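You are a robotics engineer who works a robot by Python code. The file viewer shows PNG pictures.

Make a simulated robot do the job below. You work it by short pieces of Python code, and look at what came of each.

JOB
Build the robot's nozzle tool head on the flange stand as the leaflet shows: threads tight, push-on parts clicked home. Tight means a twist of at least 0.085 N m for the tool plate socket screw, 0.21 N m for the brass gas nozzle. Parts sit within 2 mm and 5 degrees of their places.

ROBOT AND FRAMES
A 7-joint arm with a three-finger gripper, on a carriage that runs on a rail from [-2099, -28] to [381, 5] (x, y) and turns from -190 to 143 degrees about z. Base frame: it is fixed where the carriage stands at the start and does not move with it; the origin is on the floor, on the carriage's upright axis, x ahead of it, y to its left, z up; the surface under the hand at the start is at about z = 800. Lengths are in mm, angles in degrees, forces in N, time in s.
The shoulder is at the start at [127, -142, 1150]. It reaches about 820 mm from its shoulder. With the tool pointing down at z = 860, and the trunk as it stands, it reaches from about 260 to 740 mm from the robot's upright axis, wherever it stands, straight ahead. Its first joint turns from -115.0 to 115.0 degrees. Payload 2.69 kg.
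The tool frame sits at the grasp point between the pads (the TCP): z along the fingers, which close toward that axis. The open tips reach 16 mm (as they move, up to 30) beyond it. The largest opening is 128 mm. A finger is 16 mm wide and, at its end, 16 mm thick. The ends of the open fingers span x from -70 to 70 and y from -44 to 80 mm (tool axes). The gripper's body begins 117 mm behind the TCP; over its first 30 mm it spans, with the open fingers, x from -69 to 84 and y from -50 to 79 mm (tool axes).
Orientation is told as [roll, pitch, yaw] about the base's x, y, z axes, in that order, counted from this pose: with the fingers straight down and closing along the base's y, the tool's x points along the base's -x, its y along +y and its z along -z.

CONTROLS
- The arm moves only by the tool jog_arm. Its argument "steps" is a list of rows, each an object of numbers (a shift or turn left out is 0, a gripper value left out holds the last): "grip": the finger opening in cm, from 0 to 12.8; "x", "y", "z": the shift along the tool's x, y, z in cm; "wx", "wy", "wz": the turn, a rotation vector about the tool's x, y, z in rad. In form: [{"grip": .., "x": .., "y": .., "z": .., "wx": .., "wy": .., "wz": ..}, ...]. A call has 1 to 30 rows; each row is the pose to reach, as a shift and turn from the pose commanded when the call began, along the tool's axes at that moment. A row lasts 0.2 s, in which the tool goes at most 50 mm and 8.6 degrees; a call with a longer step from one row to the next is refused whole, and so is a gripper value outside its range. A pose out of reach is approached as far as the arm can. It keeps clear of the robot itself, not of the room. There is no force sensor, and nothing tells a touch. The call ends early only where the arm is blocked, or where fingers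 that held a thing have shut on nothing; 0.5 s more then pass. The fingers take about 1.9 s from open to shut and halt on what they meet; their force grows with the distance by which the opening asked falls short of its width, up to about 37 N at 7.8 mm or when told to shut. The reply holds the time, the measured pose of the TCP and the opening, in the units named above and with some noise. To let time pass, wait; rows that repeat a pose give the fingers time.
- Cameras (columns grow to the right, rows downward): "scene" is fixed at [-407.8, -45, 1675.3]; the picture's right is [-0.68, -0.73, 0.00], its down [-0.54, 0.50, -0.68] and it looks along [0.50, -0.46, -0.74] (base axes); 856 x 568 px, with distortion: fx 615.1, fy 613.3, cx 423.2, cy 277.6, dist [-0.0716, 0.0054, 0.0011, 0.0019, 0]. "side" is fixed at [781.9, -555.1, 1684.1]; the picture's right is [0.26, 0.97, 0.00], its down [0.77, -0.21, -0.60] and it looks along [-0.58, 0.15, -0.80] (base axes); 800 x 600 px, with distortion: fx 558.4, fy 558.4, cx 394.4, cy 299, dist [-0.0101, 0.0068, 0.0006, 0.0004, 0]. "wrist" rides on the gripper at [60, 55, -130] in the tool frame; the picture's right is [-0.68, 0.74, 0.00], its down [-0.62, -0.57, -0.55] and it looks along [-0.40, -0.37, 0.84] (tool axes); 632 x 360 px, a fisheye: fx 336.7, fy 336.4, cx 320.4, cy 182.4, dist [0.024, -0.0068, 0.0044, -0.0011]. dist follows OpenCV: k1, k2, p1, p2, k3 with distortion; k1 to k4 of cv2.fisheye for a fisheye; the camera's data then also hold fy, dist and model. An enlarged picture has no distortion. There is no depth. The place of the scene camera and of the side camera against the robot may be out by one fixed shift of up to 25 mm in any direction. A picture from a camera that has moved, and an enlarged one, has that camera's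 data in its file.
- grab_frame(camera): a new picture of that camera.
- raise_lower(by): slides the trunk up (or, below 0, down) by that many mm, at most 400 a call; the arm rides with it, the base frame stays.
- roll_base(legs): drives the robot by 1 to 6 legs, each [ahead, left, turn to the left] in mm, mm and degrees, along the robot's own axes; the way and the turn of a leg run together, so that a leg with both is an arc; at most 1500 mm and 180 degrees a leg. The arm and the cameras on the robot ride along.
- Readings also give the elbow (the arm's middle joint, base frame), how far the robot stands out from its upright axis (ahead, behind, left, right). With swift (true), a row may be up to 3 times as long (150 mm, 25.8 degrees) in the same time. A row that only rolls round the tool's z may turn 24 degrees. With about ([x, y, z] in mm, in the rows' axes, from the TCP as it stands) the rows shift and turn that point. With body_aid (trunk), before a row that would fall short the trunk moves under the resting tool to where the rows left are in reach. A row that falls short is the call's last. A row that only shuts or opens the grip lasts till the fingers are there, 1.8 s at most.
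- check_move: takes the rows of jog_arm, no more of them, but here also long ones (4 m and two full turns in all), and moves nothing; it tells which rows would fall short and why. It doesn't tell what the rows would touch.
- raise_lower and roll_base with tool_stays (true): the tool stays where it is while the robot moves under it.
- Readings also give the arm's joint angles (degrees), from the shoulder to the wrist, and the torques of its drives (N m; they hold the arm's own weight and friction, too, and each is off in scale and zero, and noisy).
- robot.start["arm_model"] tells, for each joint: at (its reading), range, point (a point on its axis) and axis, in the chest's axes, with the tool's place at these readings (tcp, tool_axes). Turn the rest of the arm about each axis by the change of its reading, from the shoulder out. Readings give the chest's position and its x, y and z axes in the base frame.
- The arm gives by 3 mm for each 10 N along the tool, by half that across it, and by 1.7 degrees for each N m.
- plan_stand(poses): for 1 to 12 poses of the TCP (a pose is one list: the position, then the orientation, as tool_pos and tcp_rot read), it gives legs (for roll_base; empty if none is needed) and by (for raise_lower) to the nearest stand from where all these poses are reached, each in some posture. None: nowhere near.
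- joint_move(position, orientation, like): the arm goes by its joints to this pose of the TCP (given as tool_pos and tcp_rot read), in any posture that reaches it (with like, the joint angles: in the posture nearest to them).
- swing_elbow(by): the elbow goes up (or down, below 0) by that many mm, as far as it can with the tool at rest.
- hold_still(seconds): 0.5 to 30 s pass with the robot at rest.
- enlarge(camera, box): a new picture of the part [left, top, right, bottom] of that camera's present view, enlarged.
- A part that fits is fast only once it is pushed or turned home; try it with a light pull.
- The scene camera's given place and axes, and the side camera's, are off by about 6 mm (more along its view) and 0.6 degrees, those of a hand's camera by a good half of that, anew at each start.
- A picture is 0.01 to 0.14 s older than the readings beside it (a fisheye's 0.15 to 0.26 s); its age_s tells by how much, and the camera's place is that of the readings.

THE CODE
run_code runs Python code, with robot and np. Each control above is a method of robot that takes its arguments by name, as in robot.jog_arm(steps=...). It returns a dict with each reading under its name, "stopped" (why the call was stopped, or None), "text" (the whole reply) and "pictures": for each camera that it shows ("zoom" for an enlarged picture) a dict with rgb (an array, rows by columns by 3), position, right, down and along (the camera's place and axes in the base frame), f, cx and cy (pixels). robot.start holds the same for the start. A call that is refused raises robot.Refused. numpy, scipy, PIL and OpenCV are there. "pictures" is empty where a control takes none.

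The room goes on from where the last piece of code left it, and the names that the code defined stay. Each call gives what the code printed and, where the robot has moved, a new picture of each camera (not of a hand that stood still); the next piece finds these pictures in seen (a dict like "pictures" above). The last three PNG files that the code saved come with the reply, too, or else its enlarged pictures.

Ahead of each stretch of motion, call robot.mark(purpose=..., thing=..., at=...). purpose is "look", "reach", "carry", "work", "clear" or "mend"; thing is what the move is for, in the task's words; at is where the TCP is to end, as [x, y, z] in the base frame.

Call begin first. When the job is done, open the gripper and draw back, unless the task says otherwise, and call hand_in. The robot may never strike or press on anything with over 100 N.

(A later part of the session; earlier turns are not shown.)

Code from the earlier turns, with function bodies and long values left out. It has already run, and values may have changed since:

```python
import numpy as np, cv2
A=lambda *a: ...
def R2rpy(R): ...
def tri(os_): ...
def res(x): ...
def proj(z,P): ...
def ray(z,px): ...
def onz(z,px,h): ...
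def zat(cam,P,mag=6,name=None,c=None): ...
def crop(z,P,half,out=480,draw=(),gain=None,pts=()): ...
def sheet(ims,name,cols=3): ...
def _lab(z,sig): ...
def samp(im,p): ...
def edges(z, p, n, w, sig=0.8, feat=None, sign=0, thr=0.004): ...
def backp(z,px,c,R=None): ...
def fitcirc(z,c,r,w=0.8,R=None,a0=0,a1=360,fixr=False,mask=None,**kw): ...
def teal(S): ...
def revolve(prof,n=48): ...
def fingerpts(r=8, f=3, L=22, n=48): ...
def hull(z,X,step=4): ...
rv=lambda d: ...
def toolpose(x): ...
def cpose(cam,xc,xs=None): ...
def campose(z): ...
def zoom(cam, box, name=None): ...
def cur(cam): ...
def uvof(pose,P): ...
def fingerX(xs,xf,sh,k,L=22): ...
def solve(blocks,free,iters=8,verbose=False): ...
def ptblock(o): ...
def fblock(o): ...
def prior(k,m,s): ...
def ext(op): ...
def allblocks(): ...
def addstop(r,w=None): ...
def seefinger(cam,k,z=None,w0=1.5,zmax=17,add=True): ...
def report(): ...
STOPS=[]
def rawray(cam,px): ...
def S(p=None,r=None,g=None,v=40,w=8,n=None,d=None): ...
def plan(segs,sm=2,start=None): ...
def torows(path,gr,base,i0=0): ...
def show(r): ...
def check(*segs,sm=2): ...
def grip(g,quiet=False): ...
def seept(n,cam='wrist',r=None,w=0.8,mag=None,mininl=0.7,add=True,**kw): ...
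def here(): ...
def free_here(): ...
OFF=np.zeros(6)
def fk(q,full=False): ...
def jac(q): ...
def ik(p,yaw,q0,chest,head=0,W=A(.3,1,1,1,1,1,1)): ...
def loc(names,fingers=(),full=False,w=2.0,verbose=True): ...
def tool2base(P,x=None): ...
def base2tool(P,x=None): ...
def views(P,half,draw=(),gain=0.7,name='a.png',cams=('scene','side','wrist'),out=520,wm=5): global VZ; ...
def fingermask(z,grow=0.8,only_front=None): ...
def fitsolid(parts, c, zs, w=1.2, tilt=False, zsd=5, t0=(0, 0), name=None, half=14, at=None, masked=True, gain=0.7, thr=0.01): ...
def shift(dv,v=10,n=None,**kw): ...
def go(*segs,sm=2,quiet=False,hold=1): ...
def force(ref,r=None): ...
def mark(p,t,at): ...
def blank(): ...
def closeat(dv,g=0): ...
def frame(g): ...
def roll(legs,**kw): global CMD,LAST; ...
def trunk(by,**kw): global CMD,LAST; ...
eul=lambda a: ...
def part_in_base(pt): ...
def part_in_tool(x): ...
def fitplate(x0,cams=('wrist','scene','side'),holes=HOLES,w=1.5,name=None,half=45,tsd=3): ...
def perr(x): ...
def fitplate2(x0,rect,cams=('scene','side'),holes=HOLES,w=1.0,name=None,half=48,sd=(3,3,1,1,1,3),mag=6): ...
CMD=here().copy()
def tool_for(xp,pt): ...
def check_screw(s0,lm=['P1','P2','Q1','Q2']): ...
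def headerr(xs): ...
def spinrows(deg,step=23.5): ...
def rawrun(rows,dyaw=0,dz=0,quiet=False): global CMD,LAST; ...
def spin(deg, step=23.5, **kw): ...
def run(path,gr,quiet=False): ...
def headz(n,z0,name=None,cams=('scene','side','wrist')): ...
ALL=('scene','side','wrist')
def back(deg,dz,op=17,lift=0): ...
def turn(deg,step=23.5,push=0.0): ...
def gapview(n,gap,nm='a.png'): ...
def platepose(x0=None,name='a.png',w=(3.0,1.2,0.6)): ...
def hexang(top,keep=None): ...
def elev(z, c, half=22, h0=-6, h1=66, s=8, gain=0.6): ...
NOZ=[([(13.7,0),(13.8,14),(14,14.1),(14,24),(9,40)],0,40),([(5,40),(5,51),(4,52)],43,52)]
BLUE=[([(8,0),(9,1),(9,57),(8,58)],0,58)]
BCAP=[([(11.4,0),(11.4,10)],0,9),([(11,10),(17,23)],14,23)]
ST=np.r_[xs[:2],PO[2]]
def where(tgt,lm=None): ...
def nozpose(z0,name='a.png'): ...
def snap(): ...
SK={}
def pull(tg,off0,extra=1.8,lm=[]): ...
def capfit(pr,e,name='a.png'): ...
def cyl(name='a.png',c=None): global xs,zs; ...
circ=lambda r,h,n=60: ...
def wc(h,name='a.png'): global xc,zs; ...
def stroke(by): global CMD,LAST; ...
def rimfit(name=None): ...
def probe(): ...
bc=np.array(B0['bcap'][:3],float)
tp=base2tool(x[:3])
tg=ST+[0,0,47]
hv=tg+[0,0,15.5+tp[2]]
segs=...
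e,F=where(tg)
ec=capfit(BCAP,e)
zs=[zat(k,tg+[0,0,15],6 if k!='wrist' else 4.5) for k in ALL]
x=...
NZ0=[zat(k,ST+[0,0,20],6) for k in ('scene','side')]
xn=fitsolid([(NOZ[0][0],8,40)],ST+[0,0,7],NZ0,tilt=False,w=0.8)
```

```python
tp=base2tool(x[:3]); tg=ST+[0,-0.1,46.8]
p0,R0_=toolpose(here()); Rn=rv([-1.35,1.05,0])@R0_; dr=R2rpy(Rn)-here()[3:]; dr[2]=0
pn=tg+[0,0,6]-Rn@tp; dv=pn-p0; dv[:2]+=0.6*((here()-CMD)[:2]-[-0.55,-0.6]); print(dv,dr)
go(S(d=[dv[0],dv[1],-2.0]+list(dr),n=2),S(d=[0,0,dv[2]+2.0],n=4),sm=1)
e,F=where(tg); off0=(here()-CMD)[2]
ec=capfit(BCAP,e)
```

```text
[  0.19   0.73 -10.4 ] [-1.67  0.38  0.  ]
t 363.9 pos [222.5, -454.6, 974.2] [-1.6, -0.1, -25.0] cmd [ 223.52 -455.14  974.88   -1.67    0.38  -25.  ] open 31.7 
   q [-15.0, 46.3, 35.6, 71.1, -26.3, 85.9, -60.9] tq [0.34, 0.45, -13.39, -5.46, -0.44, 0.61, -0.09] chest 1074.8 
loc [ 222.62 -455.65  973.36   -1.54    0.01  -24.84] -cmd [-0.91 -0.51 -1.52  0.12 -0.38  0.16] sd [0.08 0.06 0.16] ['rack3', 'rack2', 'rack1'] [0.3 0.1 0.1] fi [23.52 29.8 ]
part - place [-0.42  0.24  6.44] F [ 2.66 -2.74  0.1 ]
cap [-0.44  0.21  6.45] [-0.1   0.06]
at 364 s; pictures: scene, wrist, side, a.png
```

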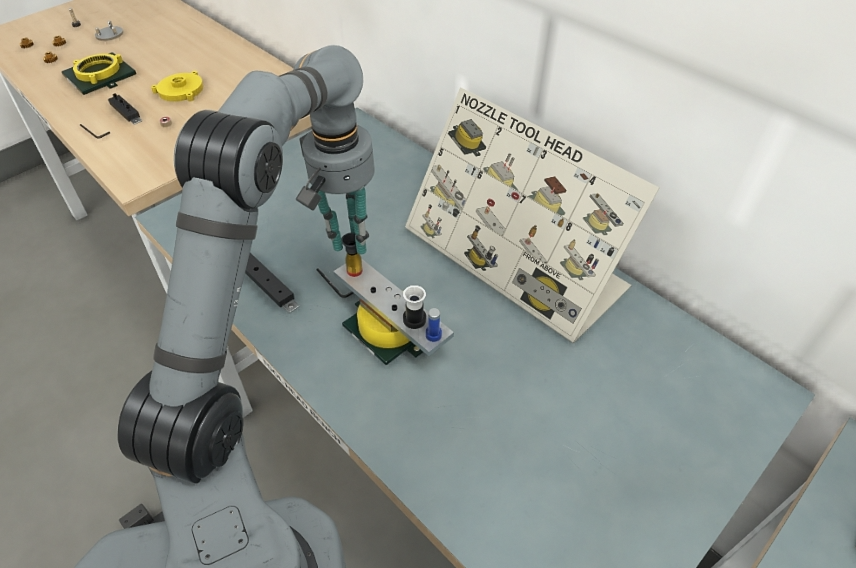

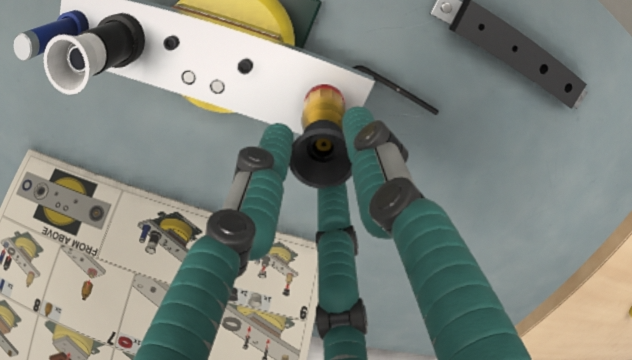

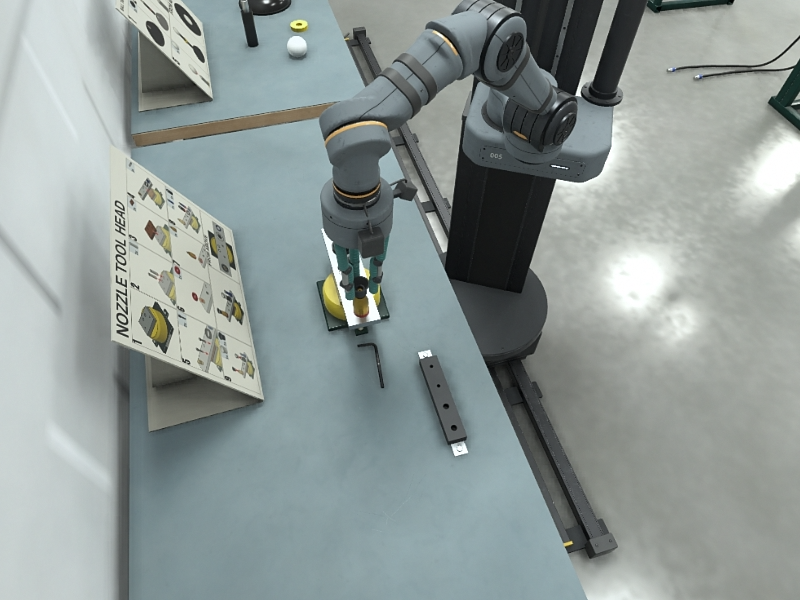

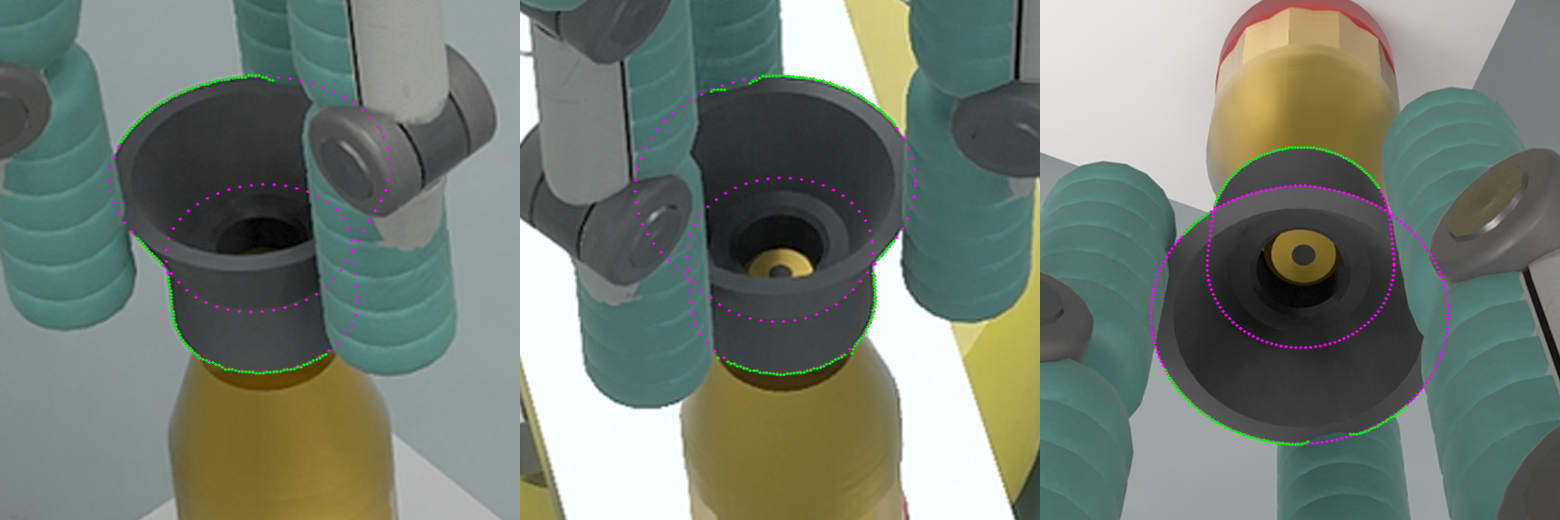

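```python
mark('work','black cap',tg+[0,0,tp[2]])
go(S(d=[0.55,-0.4,-4.5],n=2),S(d=[0,0,-6.0],n=4),sm=1)
e,F=where(tg); ec=capfit(BCAP,e)
```

```text
t 365.6 pos [222.7, -456.1, 968.1] [-1.7, 0.0, -25.0] cmd [ 224.07 -455.54  964.38   -1.67    0.38  -25.  ] open 31.7 
   q [-15.3, 46.5, 36.4, 71.4, -25.9, 84.6, -60.2] tq [0.21, 0.39, -9.64, -3.63, -0.3, 0.13, -0.09] chest 1074.4 
loc [ 223.04 -455.98  967.29   -1.61    0.01  -24.89] -cmd [-1.04 -0.43  2.9   0.06 -0.38  0.11] sd [0.08 0.06 0.16] ['rack3', 'rack2', 'rack1'] [0.2 0.1 0.1] fi [23.53 29.82]
part - place [-0.02 -0.13  0.37] F [ 1.2  -0.75  9.76]
cap [0.03 0.04 0.37] [ 0.3  -0.05]
at 366 s; pictures: scene, wrist, side, a.png
```

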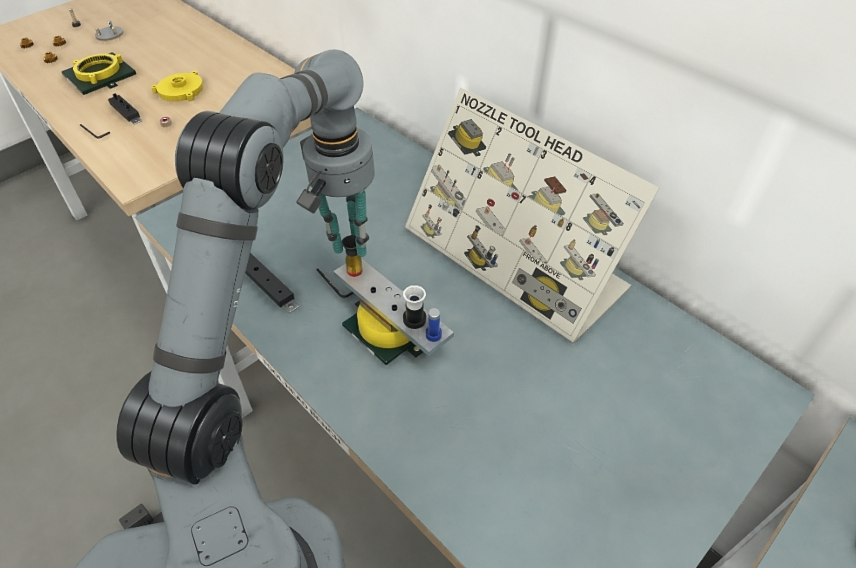

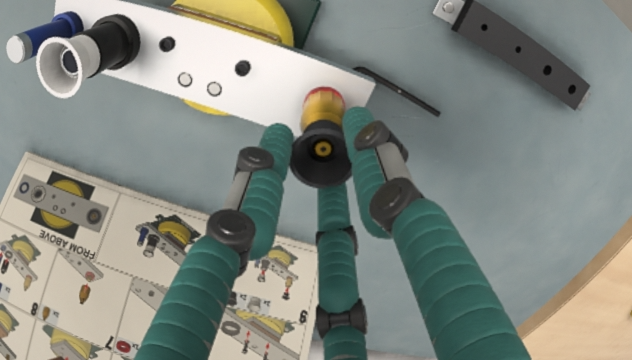

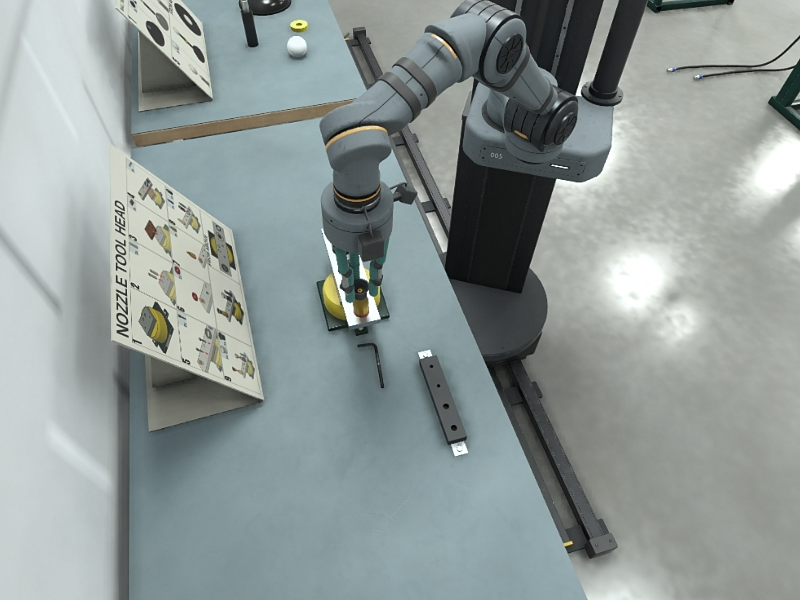

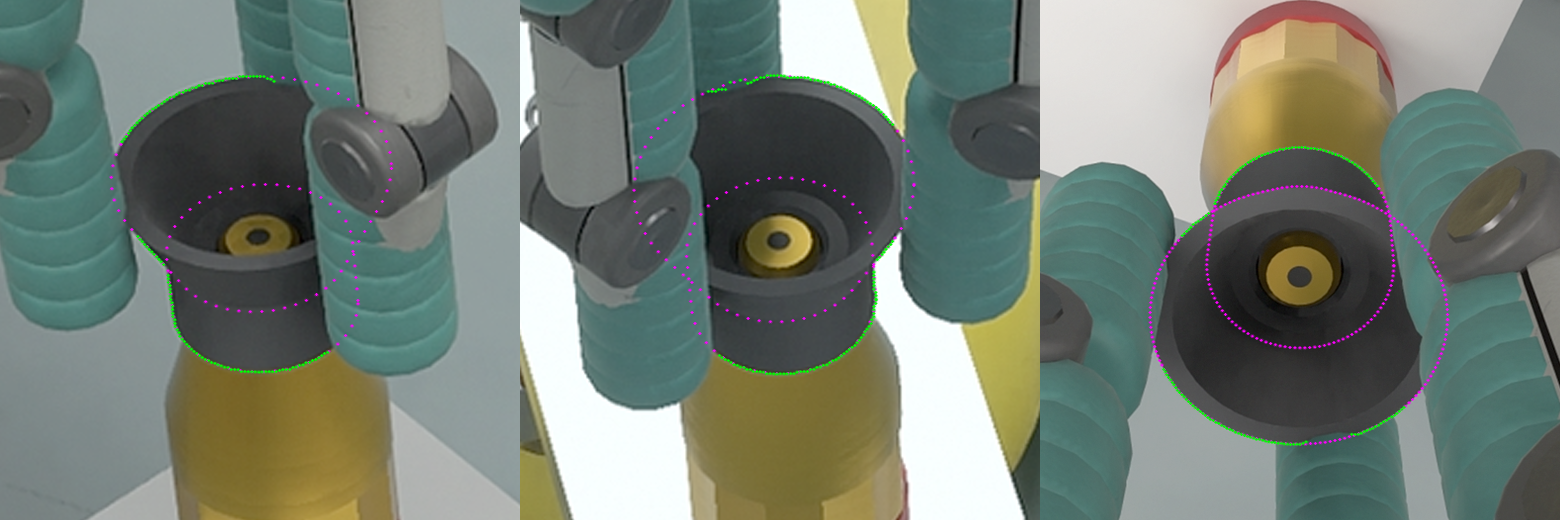

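```python
go(S(d=[0.05,-0.05,6.1],n=3),sm=1)
e,F=where(tg); ec=capfit(BCAP,e)
```

```text
t 366.7 pos [222.7, -456.2, 968.2] [-1.6, 0.1, -24.8] cmd [ 224.12 -455.59  970.48   -1.67    0.38  -25.  ] open 31.7 
   q [-15.2, 46.4, 36.1, 71.6, -25.9, 84.7, -60.3] tq [0.37, -0.34, -15.01, -7.32, -0.11, 0.07, -0.12] chest 1073.4 
loc [ 223.11 -456.08  967.28   -1.6     0.09  -24.89] -cmd [-1.02 -0.49 -3.21  0.06 -0.29  0.11] sd [0.08 0.06 0.15] ['rack3', 'rack2', 'rack1'] [0.2 0.  0.2] fi [23.52 29.81]
part - place [-0.   -0.2   0.36] F [ 0.08 -0.68 -3.16]
cap [0.04 0.02 0.39] [0.38 0.03]
at 367 s; pictures: scene, wrist, side, a.png
```

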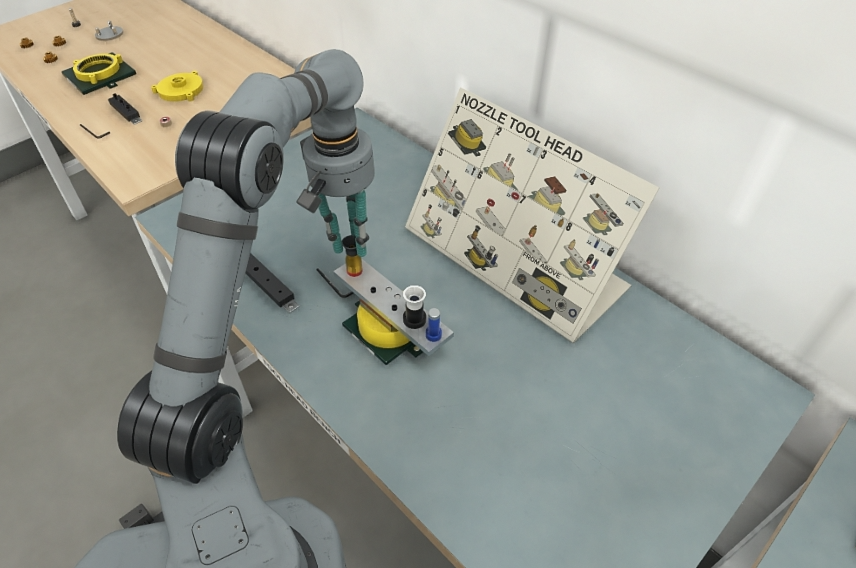

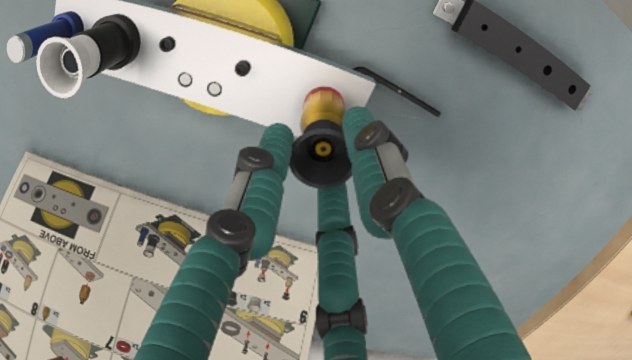

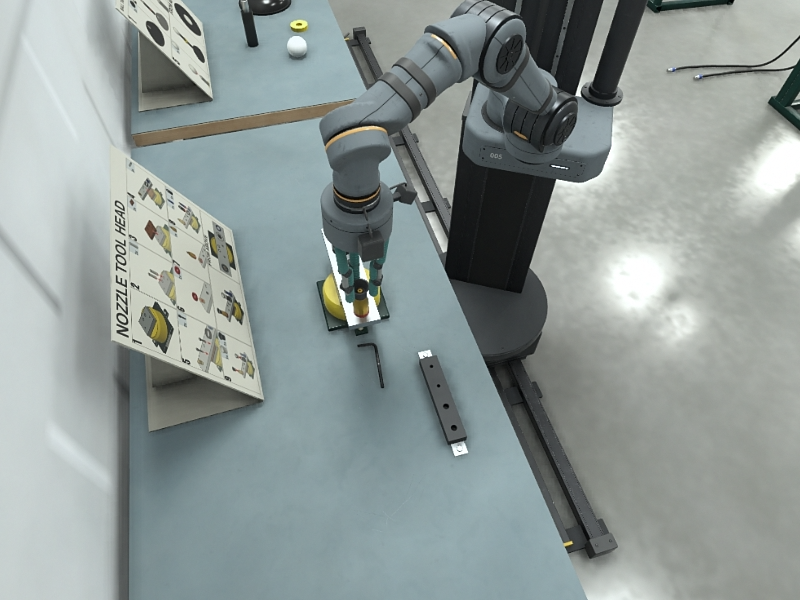

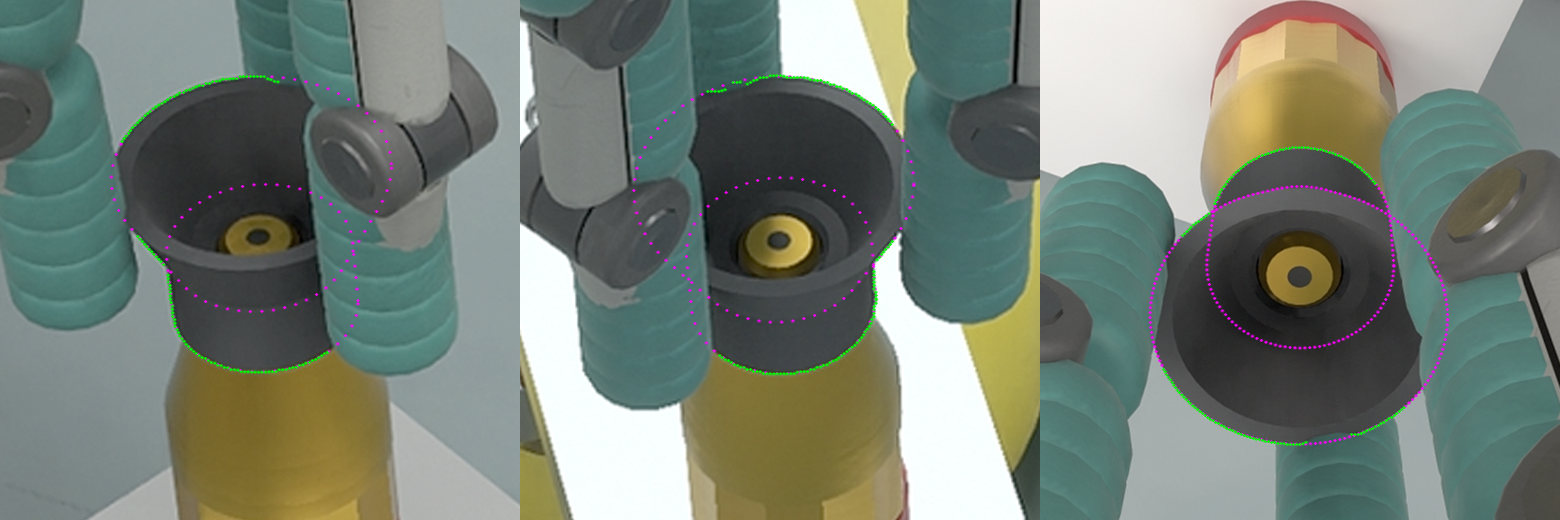

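```python
mark('clear','black cap',CMD[:3]+[0,0,130])
run(np.array([CMD.copy()]),{0:56})
segs=[S(d=[0,0,30],v=15),S(d=[0,0,100,1.67,-0.38,0],v=35,g=90)]
print(check(*segs)); go(*segs)
zs=[zat(k,tg+[0,0,10],6) for k in ('scene','side')]
x=fitsolid(BCAP,tg+ec,zs,tilt=False,w=0.8); print('black cap',x[:3]-tg)
NZ1=[zat(k,ST+[0,0,20],6) for k in ('scene','side')]
xn=fitsolid([(NOZ[0][0],8,30)],ST+[0,0,6.75],NZ1,tilt=False,w=0.8); print('nozzle',xn[:3]-ST)
sheet([crop(z,ST+[0,0,15],22,out=600,gain=0.8) for z in NZ0+NZ1],'a.png',2)
print('white',rimfit())
zs=[zat(k,SK['blue']+[0,0,30],6) for k in ('scene','side')]
print('blue',fitsolid(BLUE,SK['blue'],zs[:1],tilt=False,w=0.8,zsd=0.3)[:3]-SK['blue'])
P=A(125,-458,885)
sheet([crop(zat(k,P,3.2),P,140,out=800,gain=0.8) for k in ('scene','side')],'b.png',2)
```

```text
t 367.5 pos [223.8, -455.4, 968.5] [-1.6, 0.1, -24.8] cmd [ 224.12 -455.59  970.48   -1.67    0.38  -25.  ] open 56.1 
   q [-15.1, 46.3, 36.1, 71.4, -26.0, 85.0, -60.4] tq [0.45, -0.12, -13.91, -6.52, -0.08, 0.02, -0.11] chest 1073.5 
7 rows: every row is in reach
every row is in reach
t 369.5 pos [221.1, -455.4, 1098.3] [0.0, -0.3, -24.9] cmd [ 224.12 -455.59 1100.48    0.      0.    -25.  ] open 90.2 
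   q [4.5, 21.8, 31.6, 47.6, -43.9, 125.4, -75.5] tq [0.4, -0.55, -13.32, -6.25, -0.08, 0.07, -0.13] chest 1073.5 
black cap [ 0.05 -0.01  0.4 ]
nozzle [-0.03 -0.1   6.6 ]
white (array([ 0.04,  0.08, 40.65]), array([ 0.12, -0.  ,  0.2 ]))
blue [ 1.6  -1.07 -2.49]
at 370 s; pictures: scene, wrist, side, a.png, b.png
```

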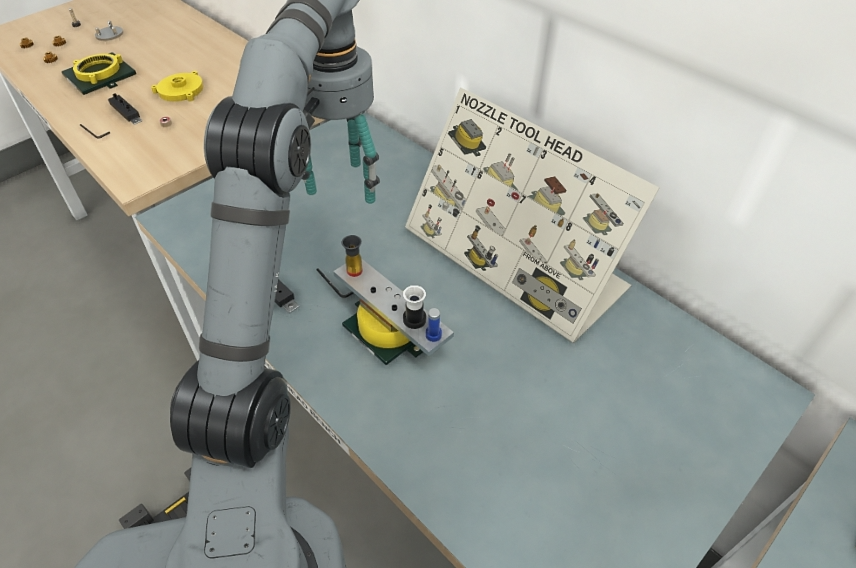

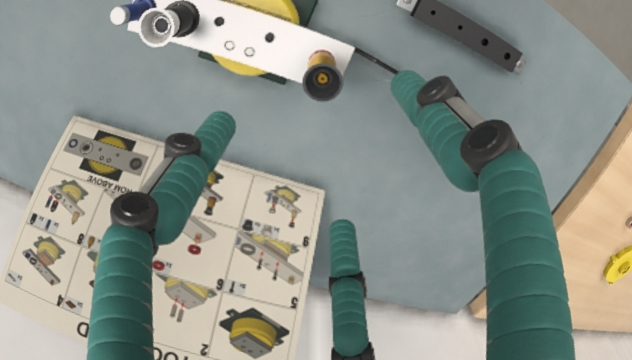

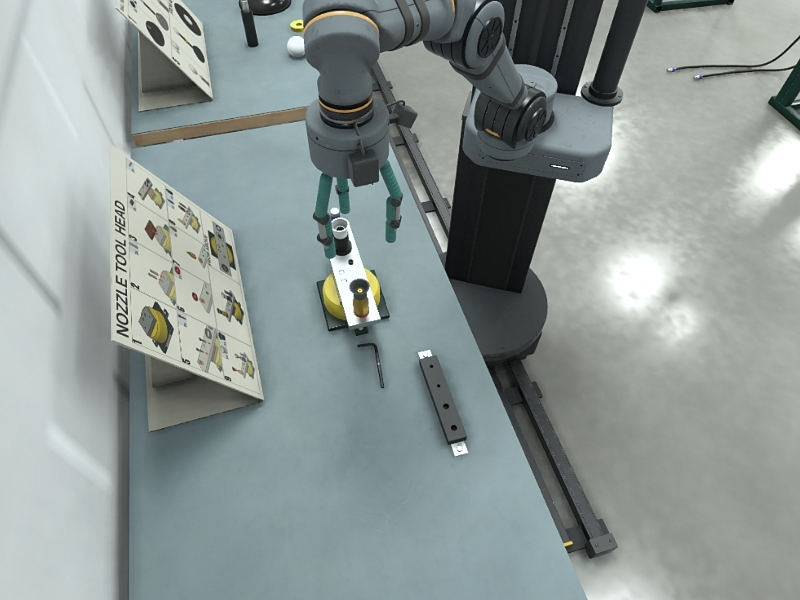

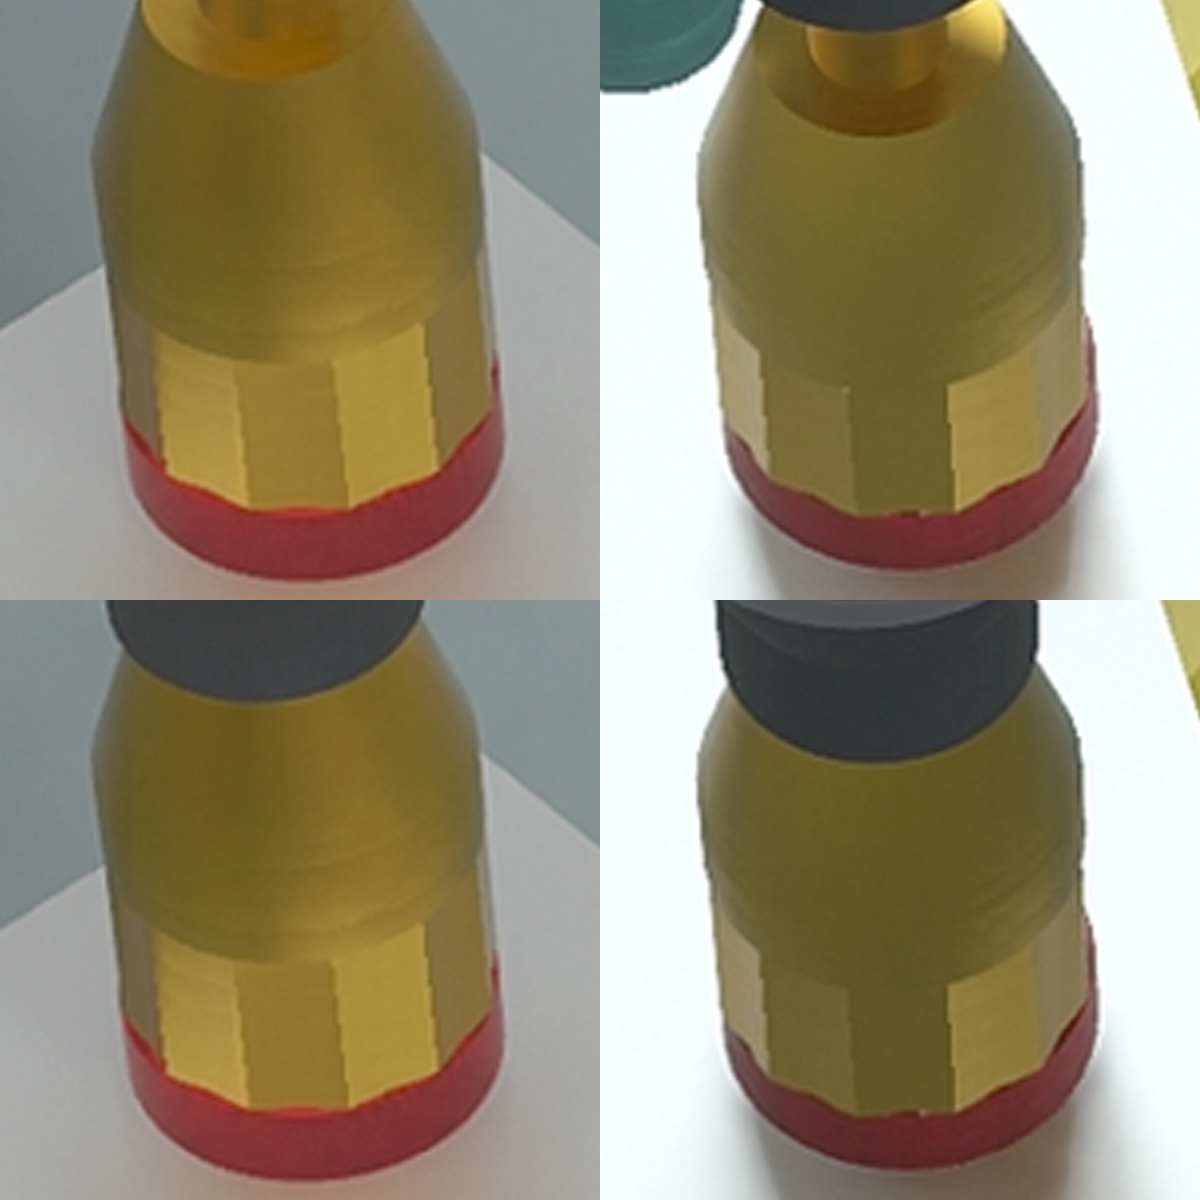

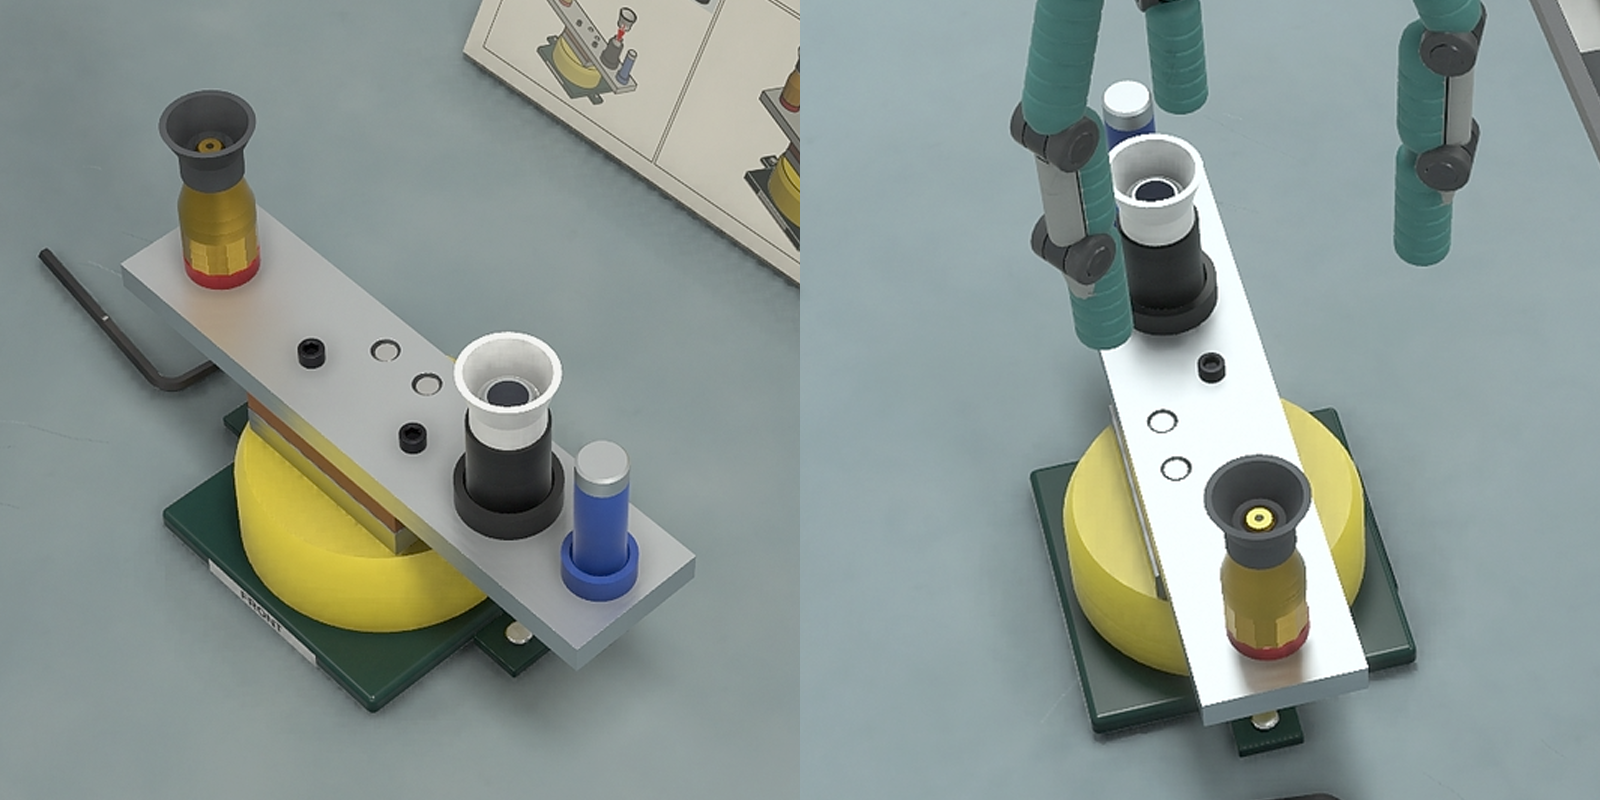

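```python
print(BLUE,SK['blue'])
c=np.array(SK['blue'][:3],float)
zs=[zat(k,c+[0,0,35],6) for k in ('scene','side')]
top=[(BLUE[0][0],48,70)]
xb=fitsolid(top,c,zs,tilt=False,w=0.8,name='a.png',half=40,at=35,masked=False); print('blue',xb[:3]-c)
z=robot.enlarge(camera='scene',box=[440,205,600,335])['pictures']['zoom']
from PIL import Image
Image.fromarray(z['rgb']).resize((1280,int(1280*z['rgb'].shape[0]/z['rgb'].shape[1])),Image.LANCZOS).save('b.png')
```

```text
[([(8, 0), (9, 1), (9, 57), (8, 58)], 0, 58)] [  25.92 -460.43  880.57]
blue [0.14 0.34 0.12]
at 370 s; pictures: a.png, b.png
```

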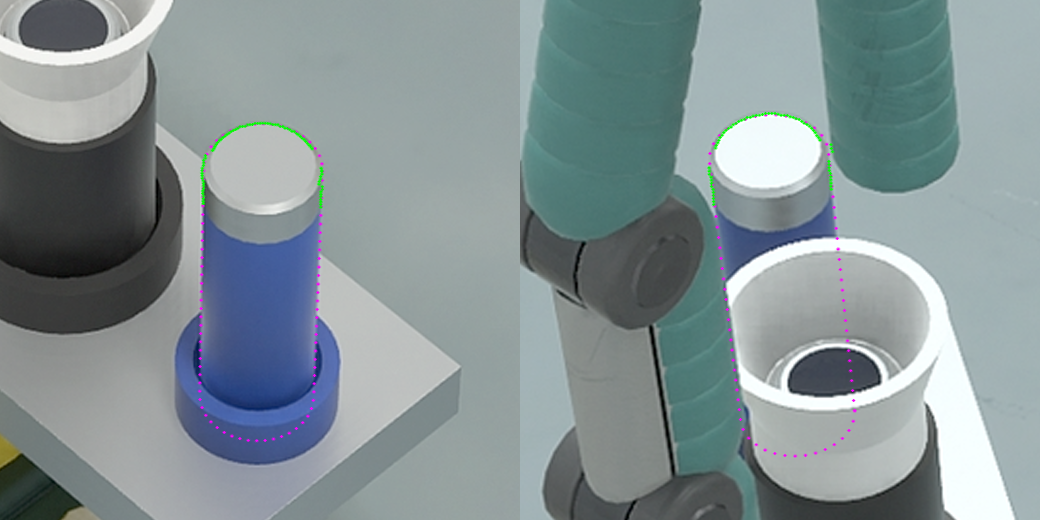

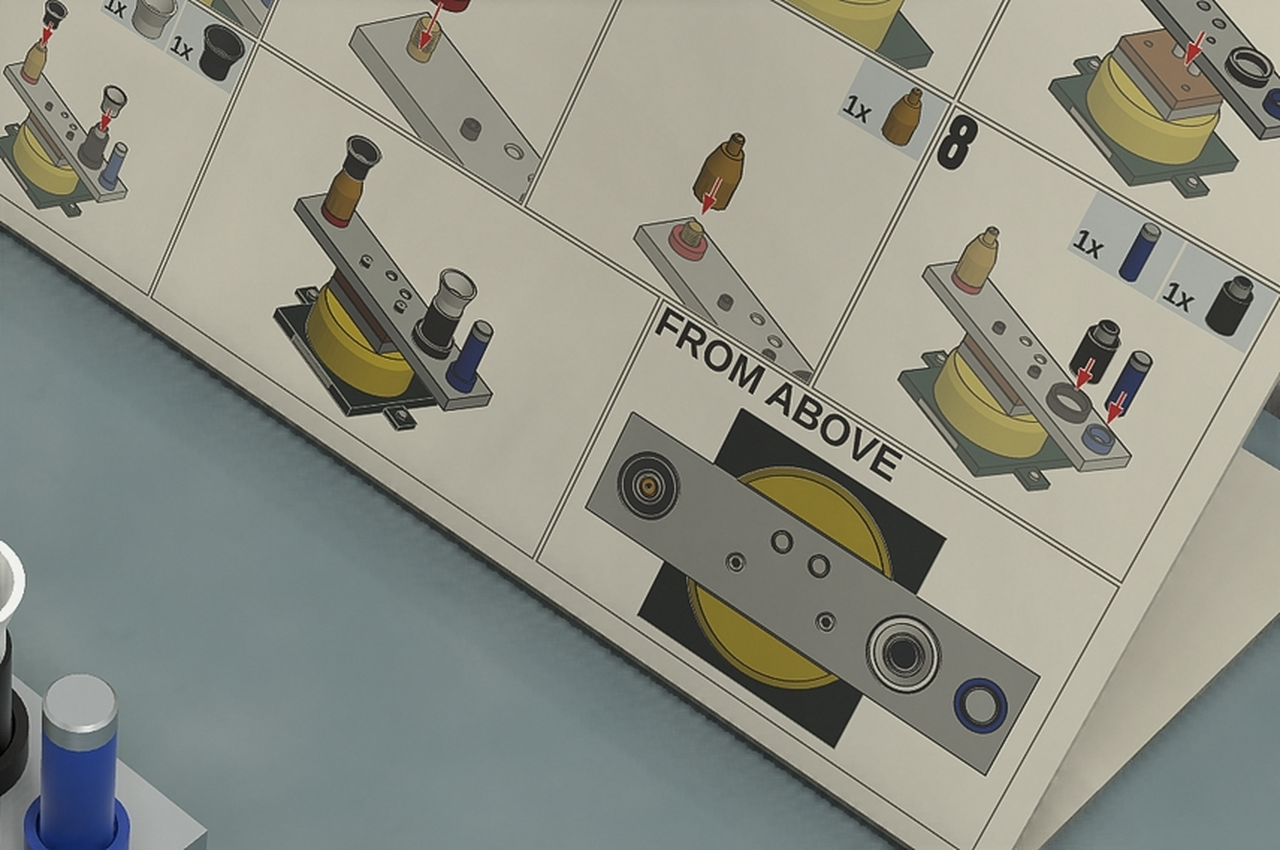

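Request:
hand_in()

```text
Handed in.
```

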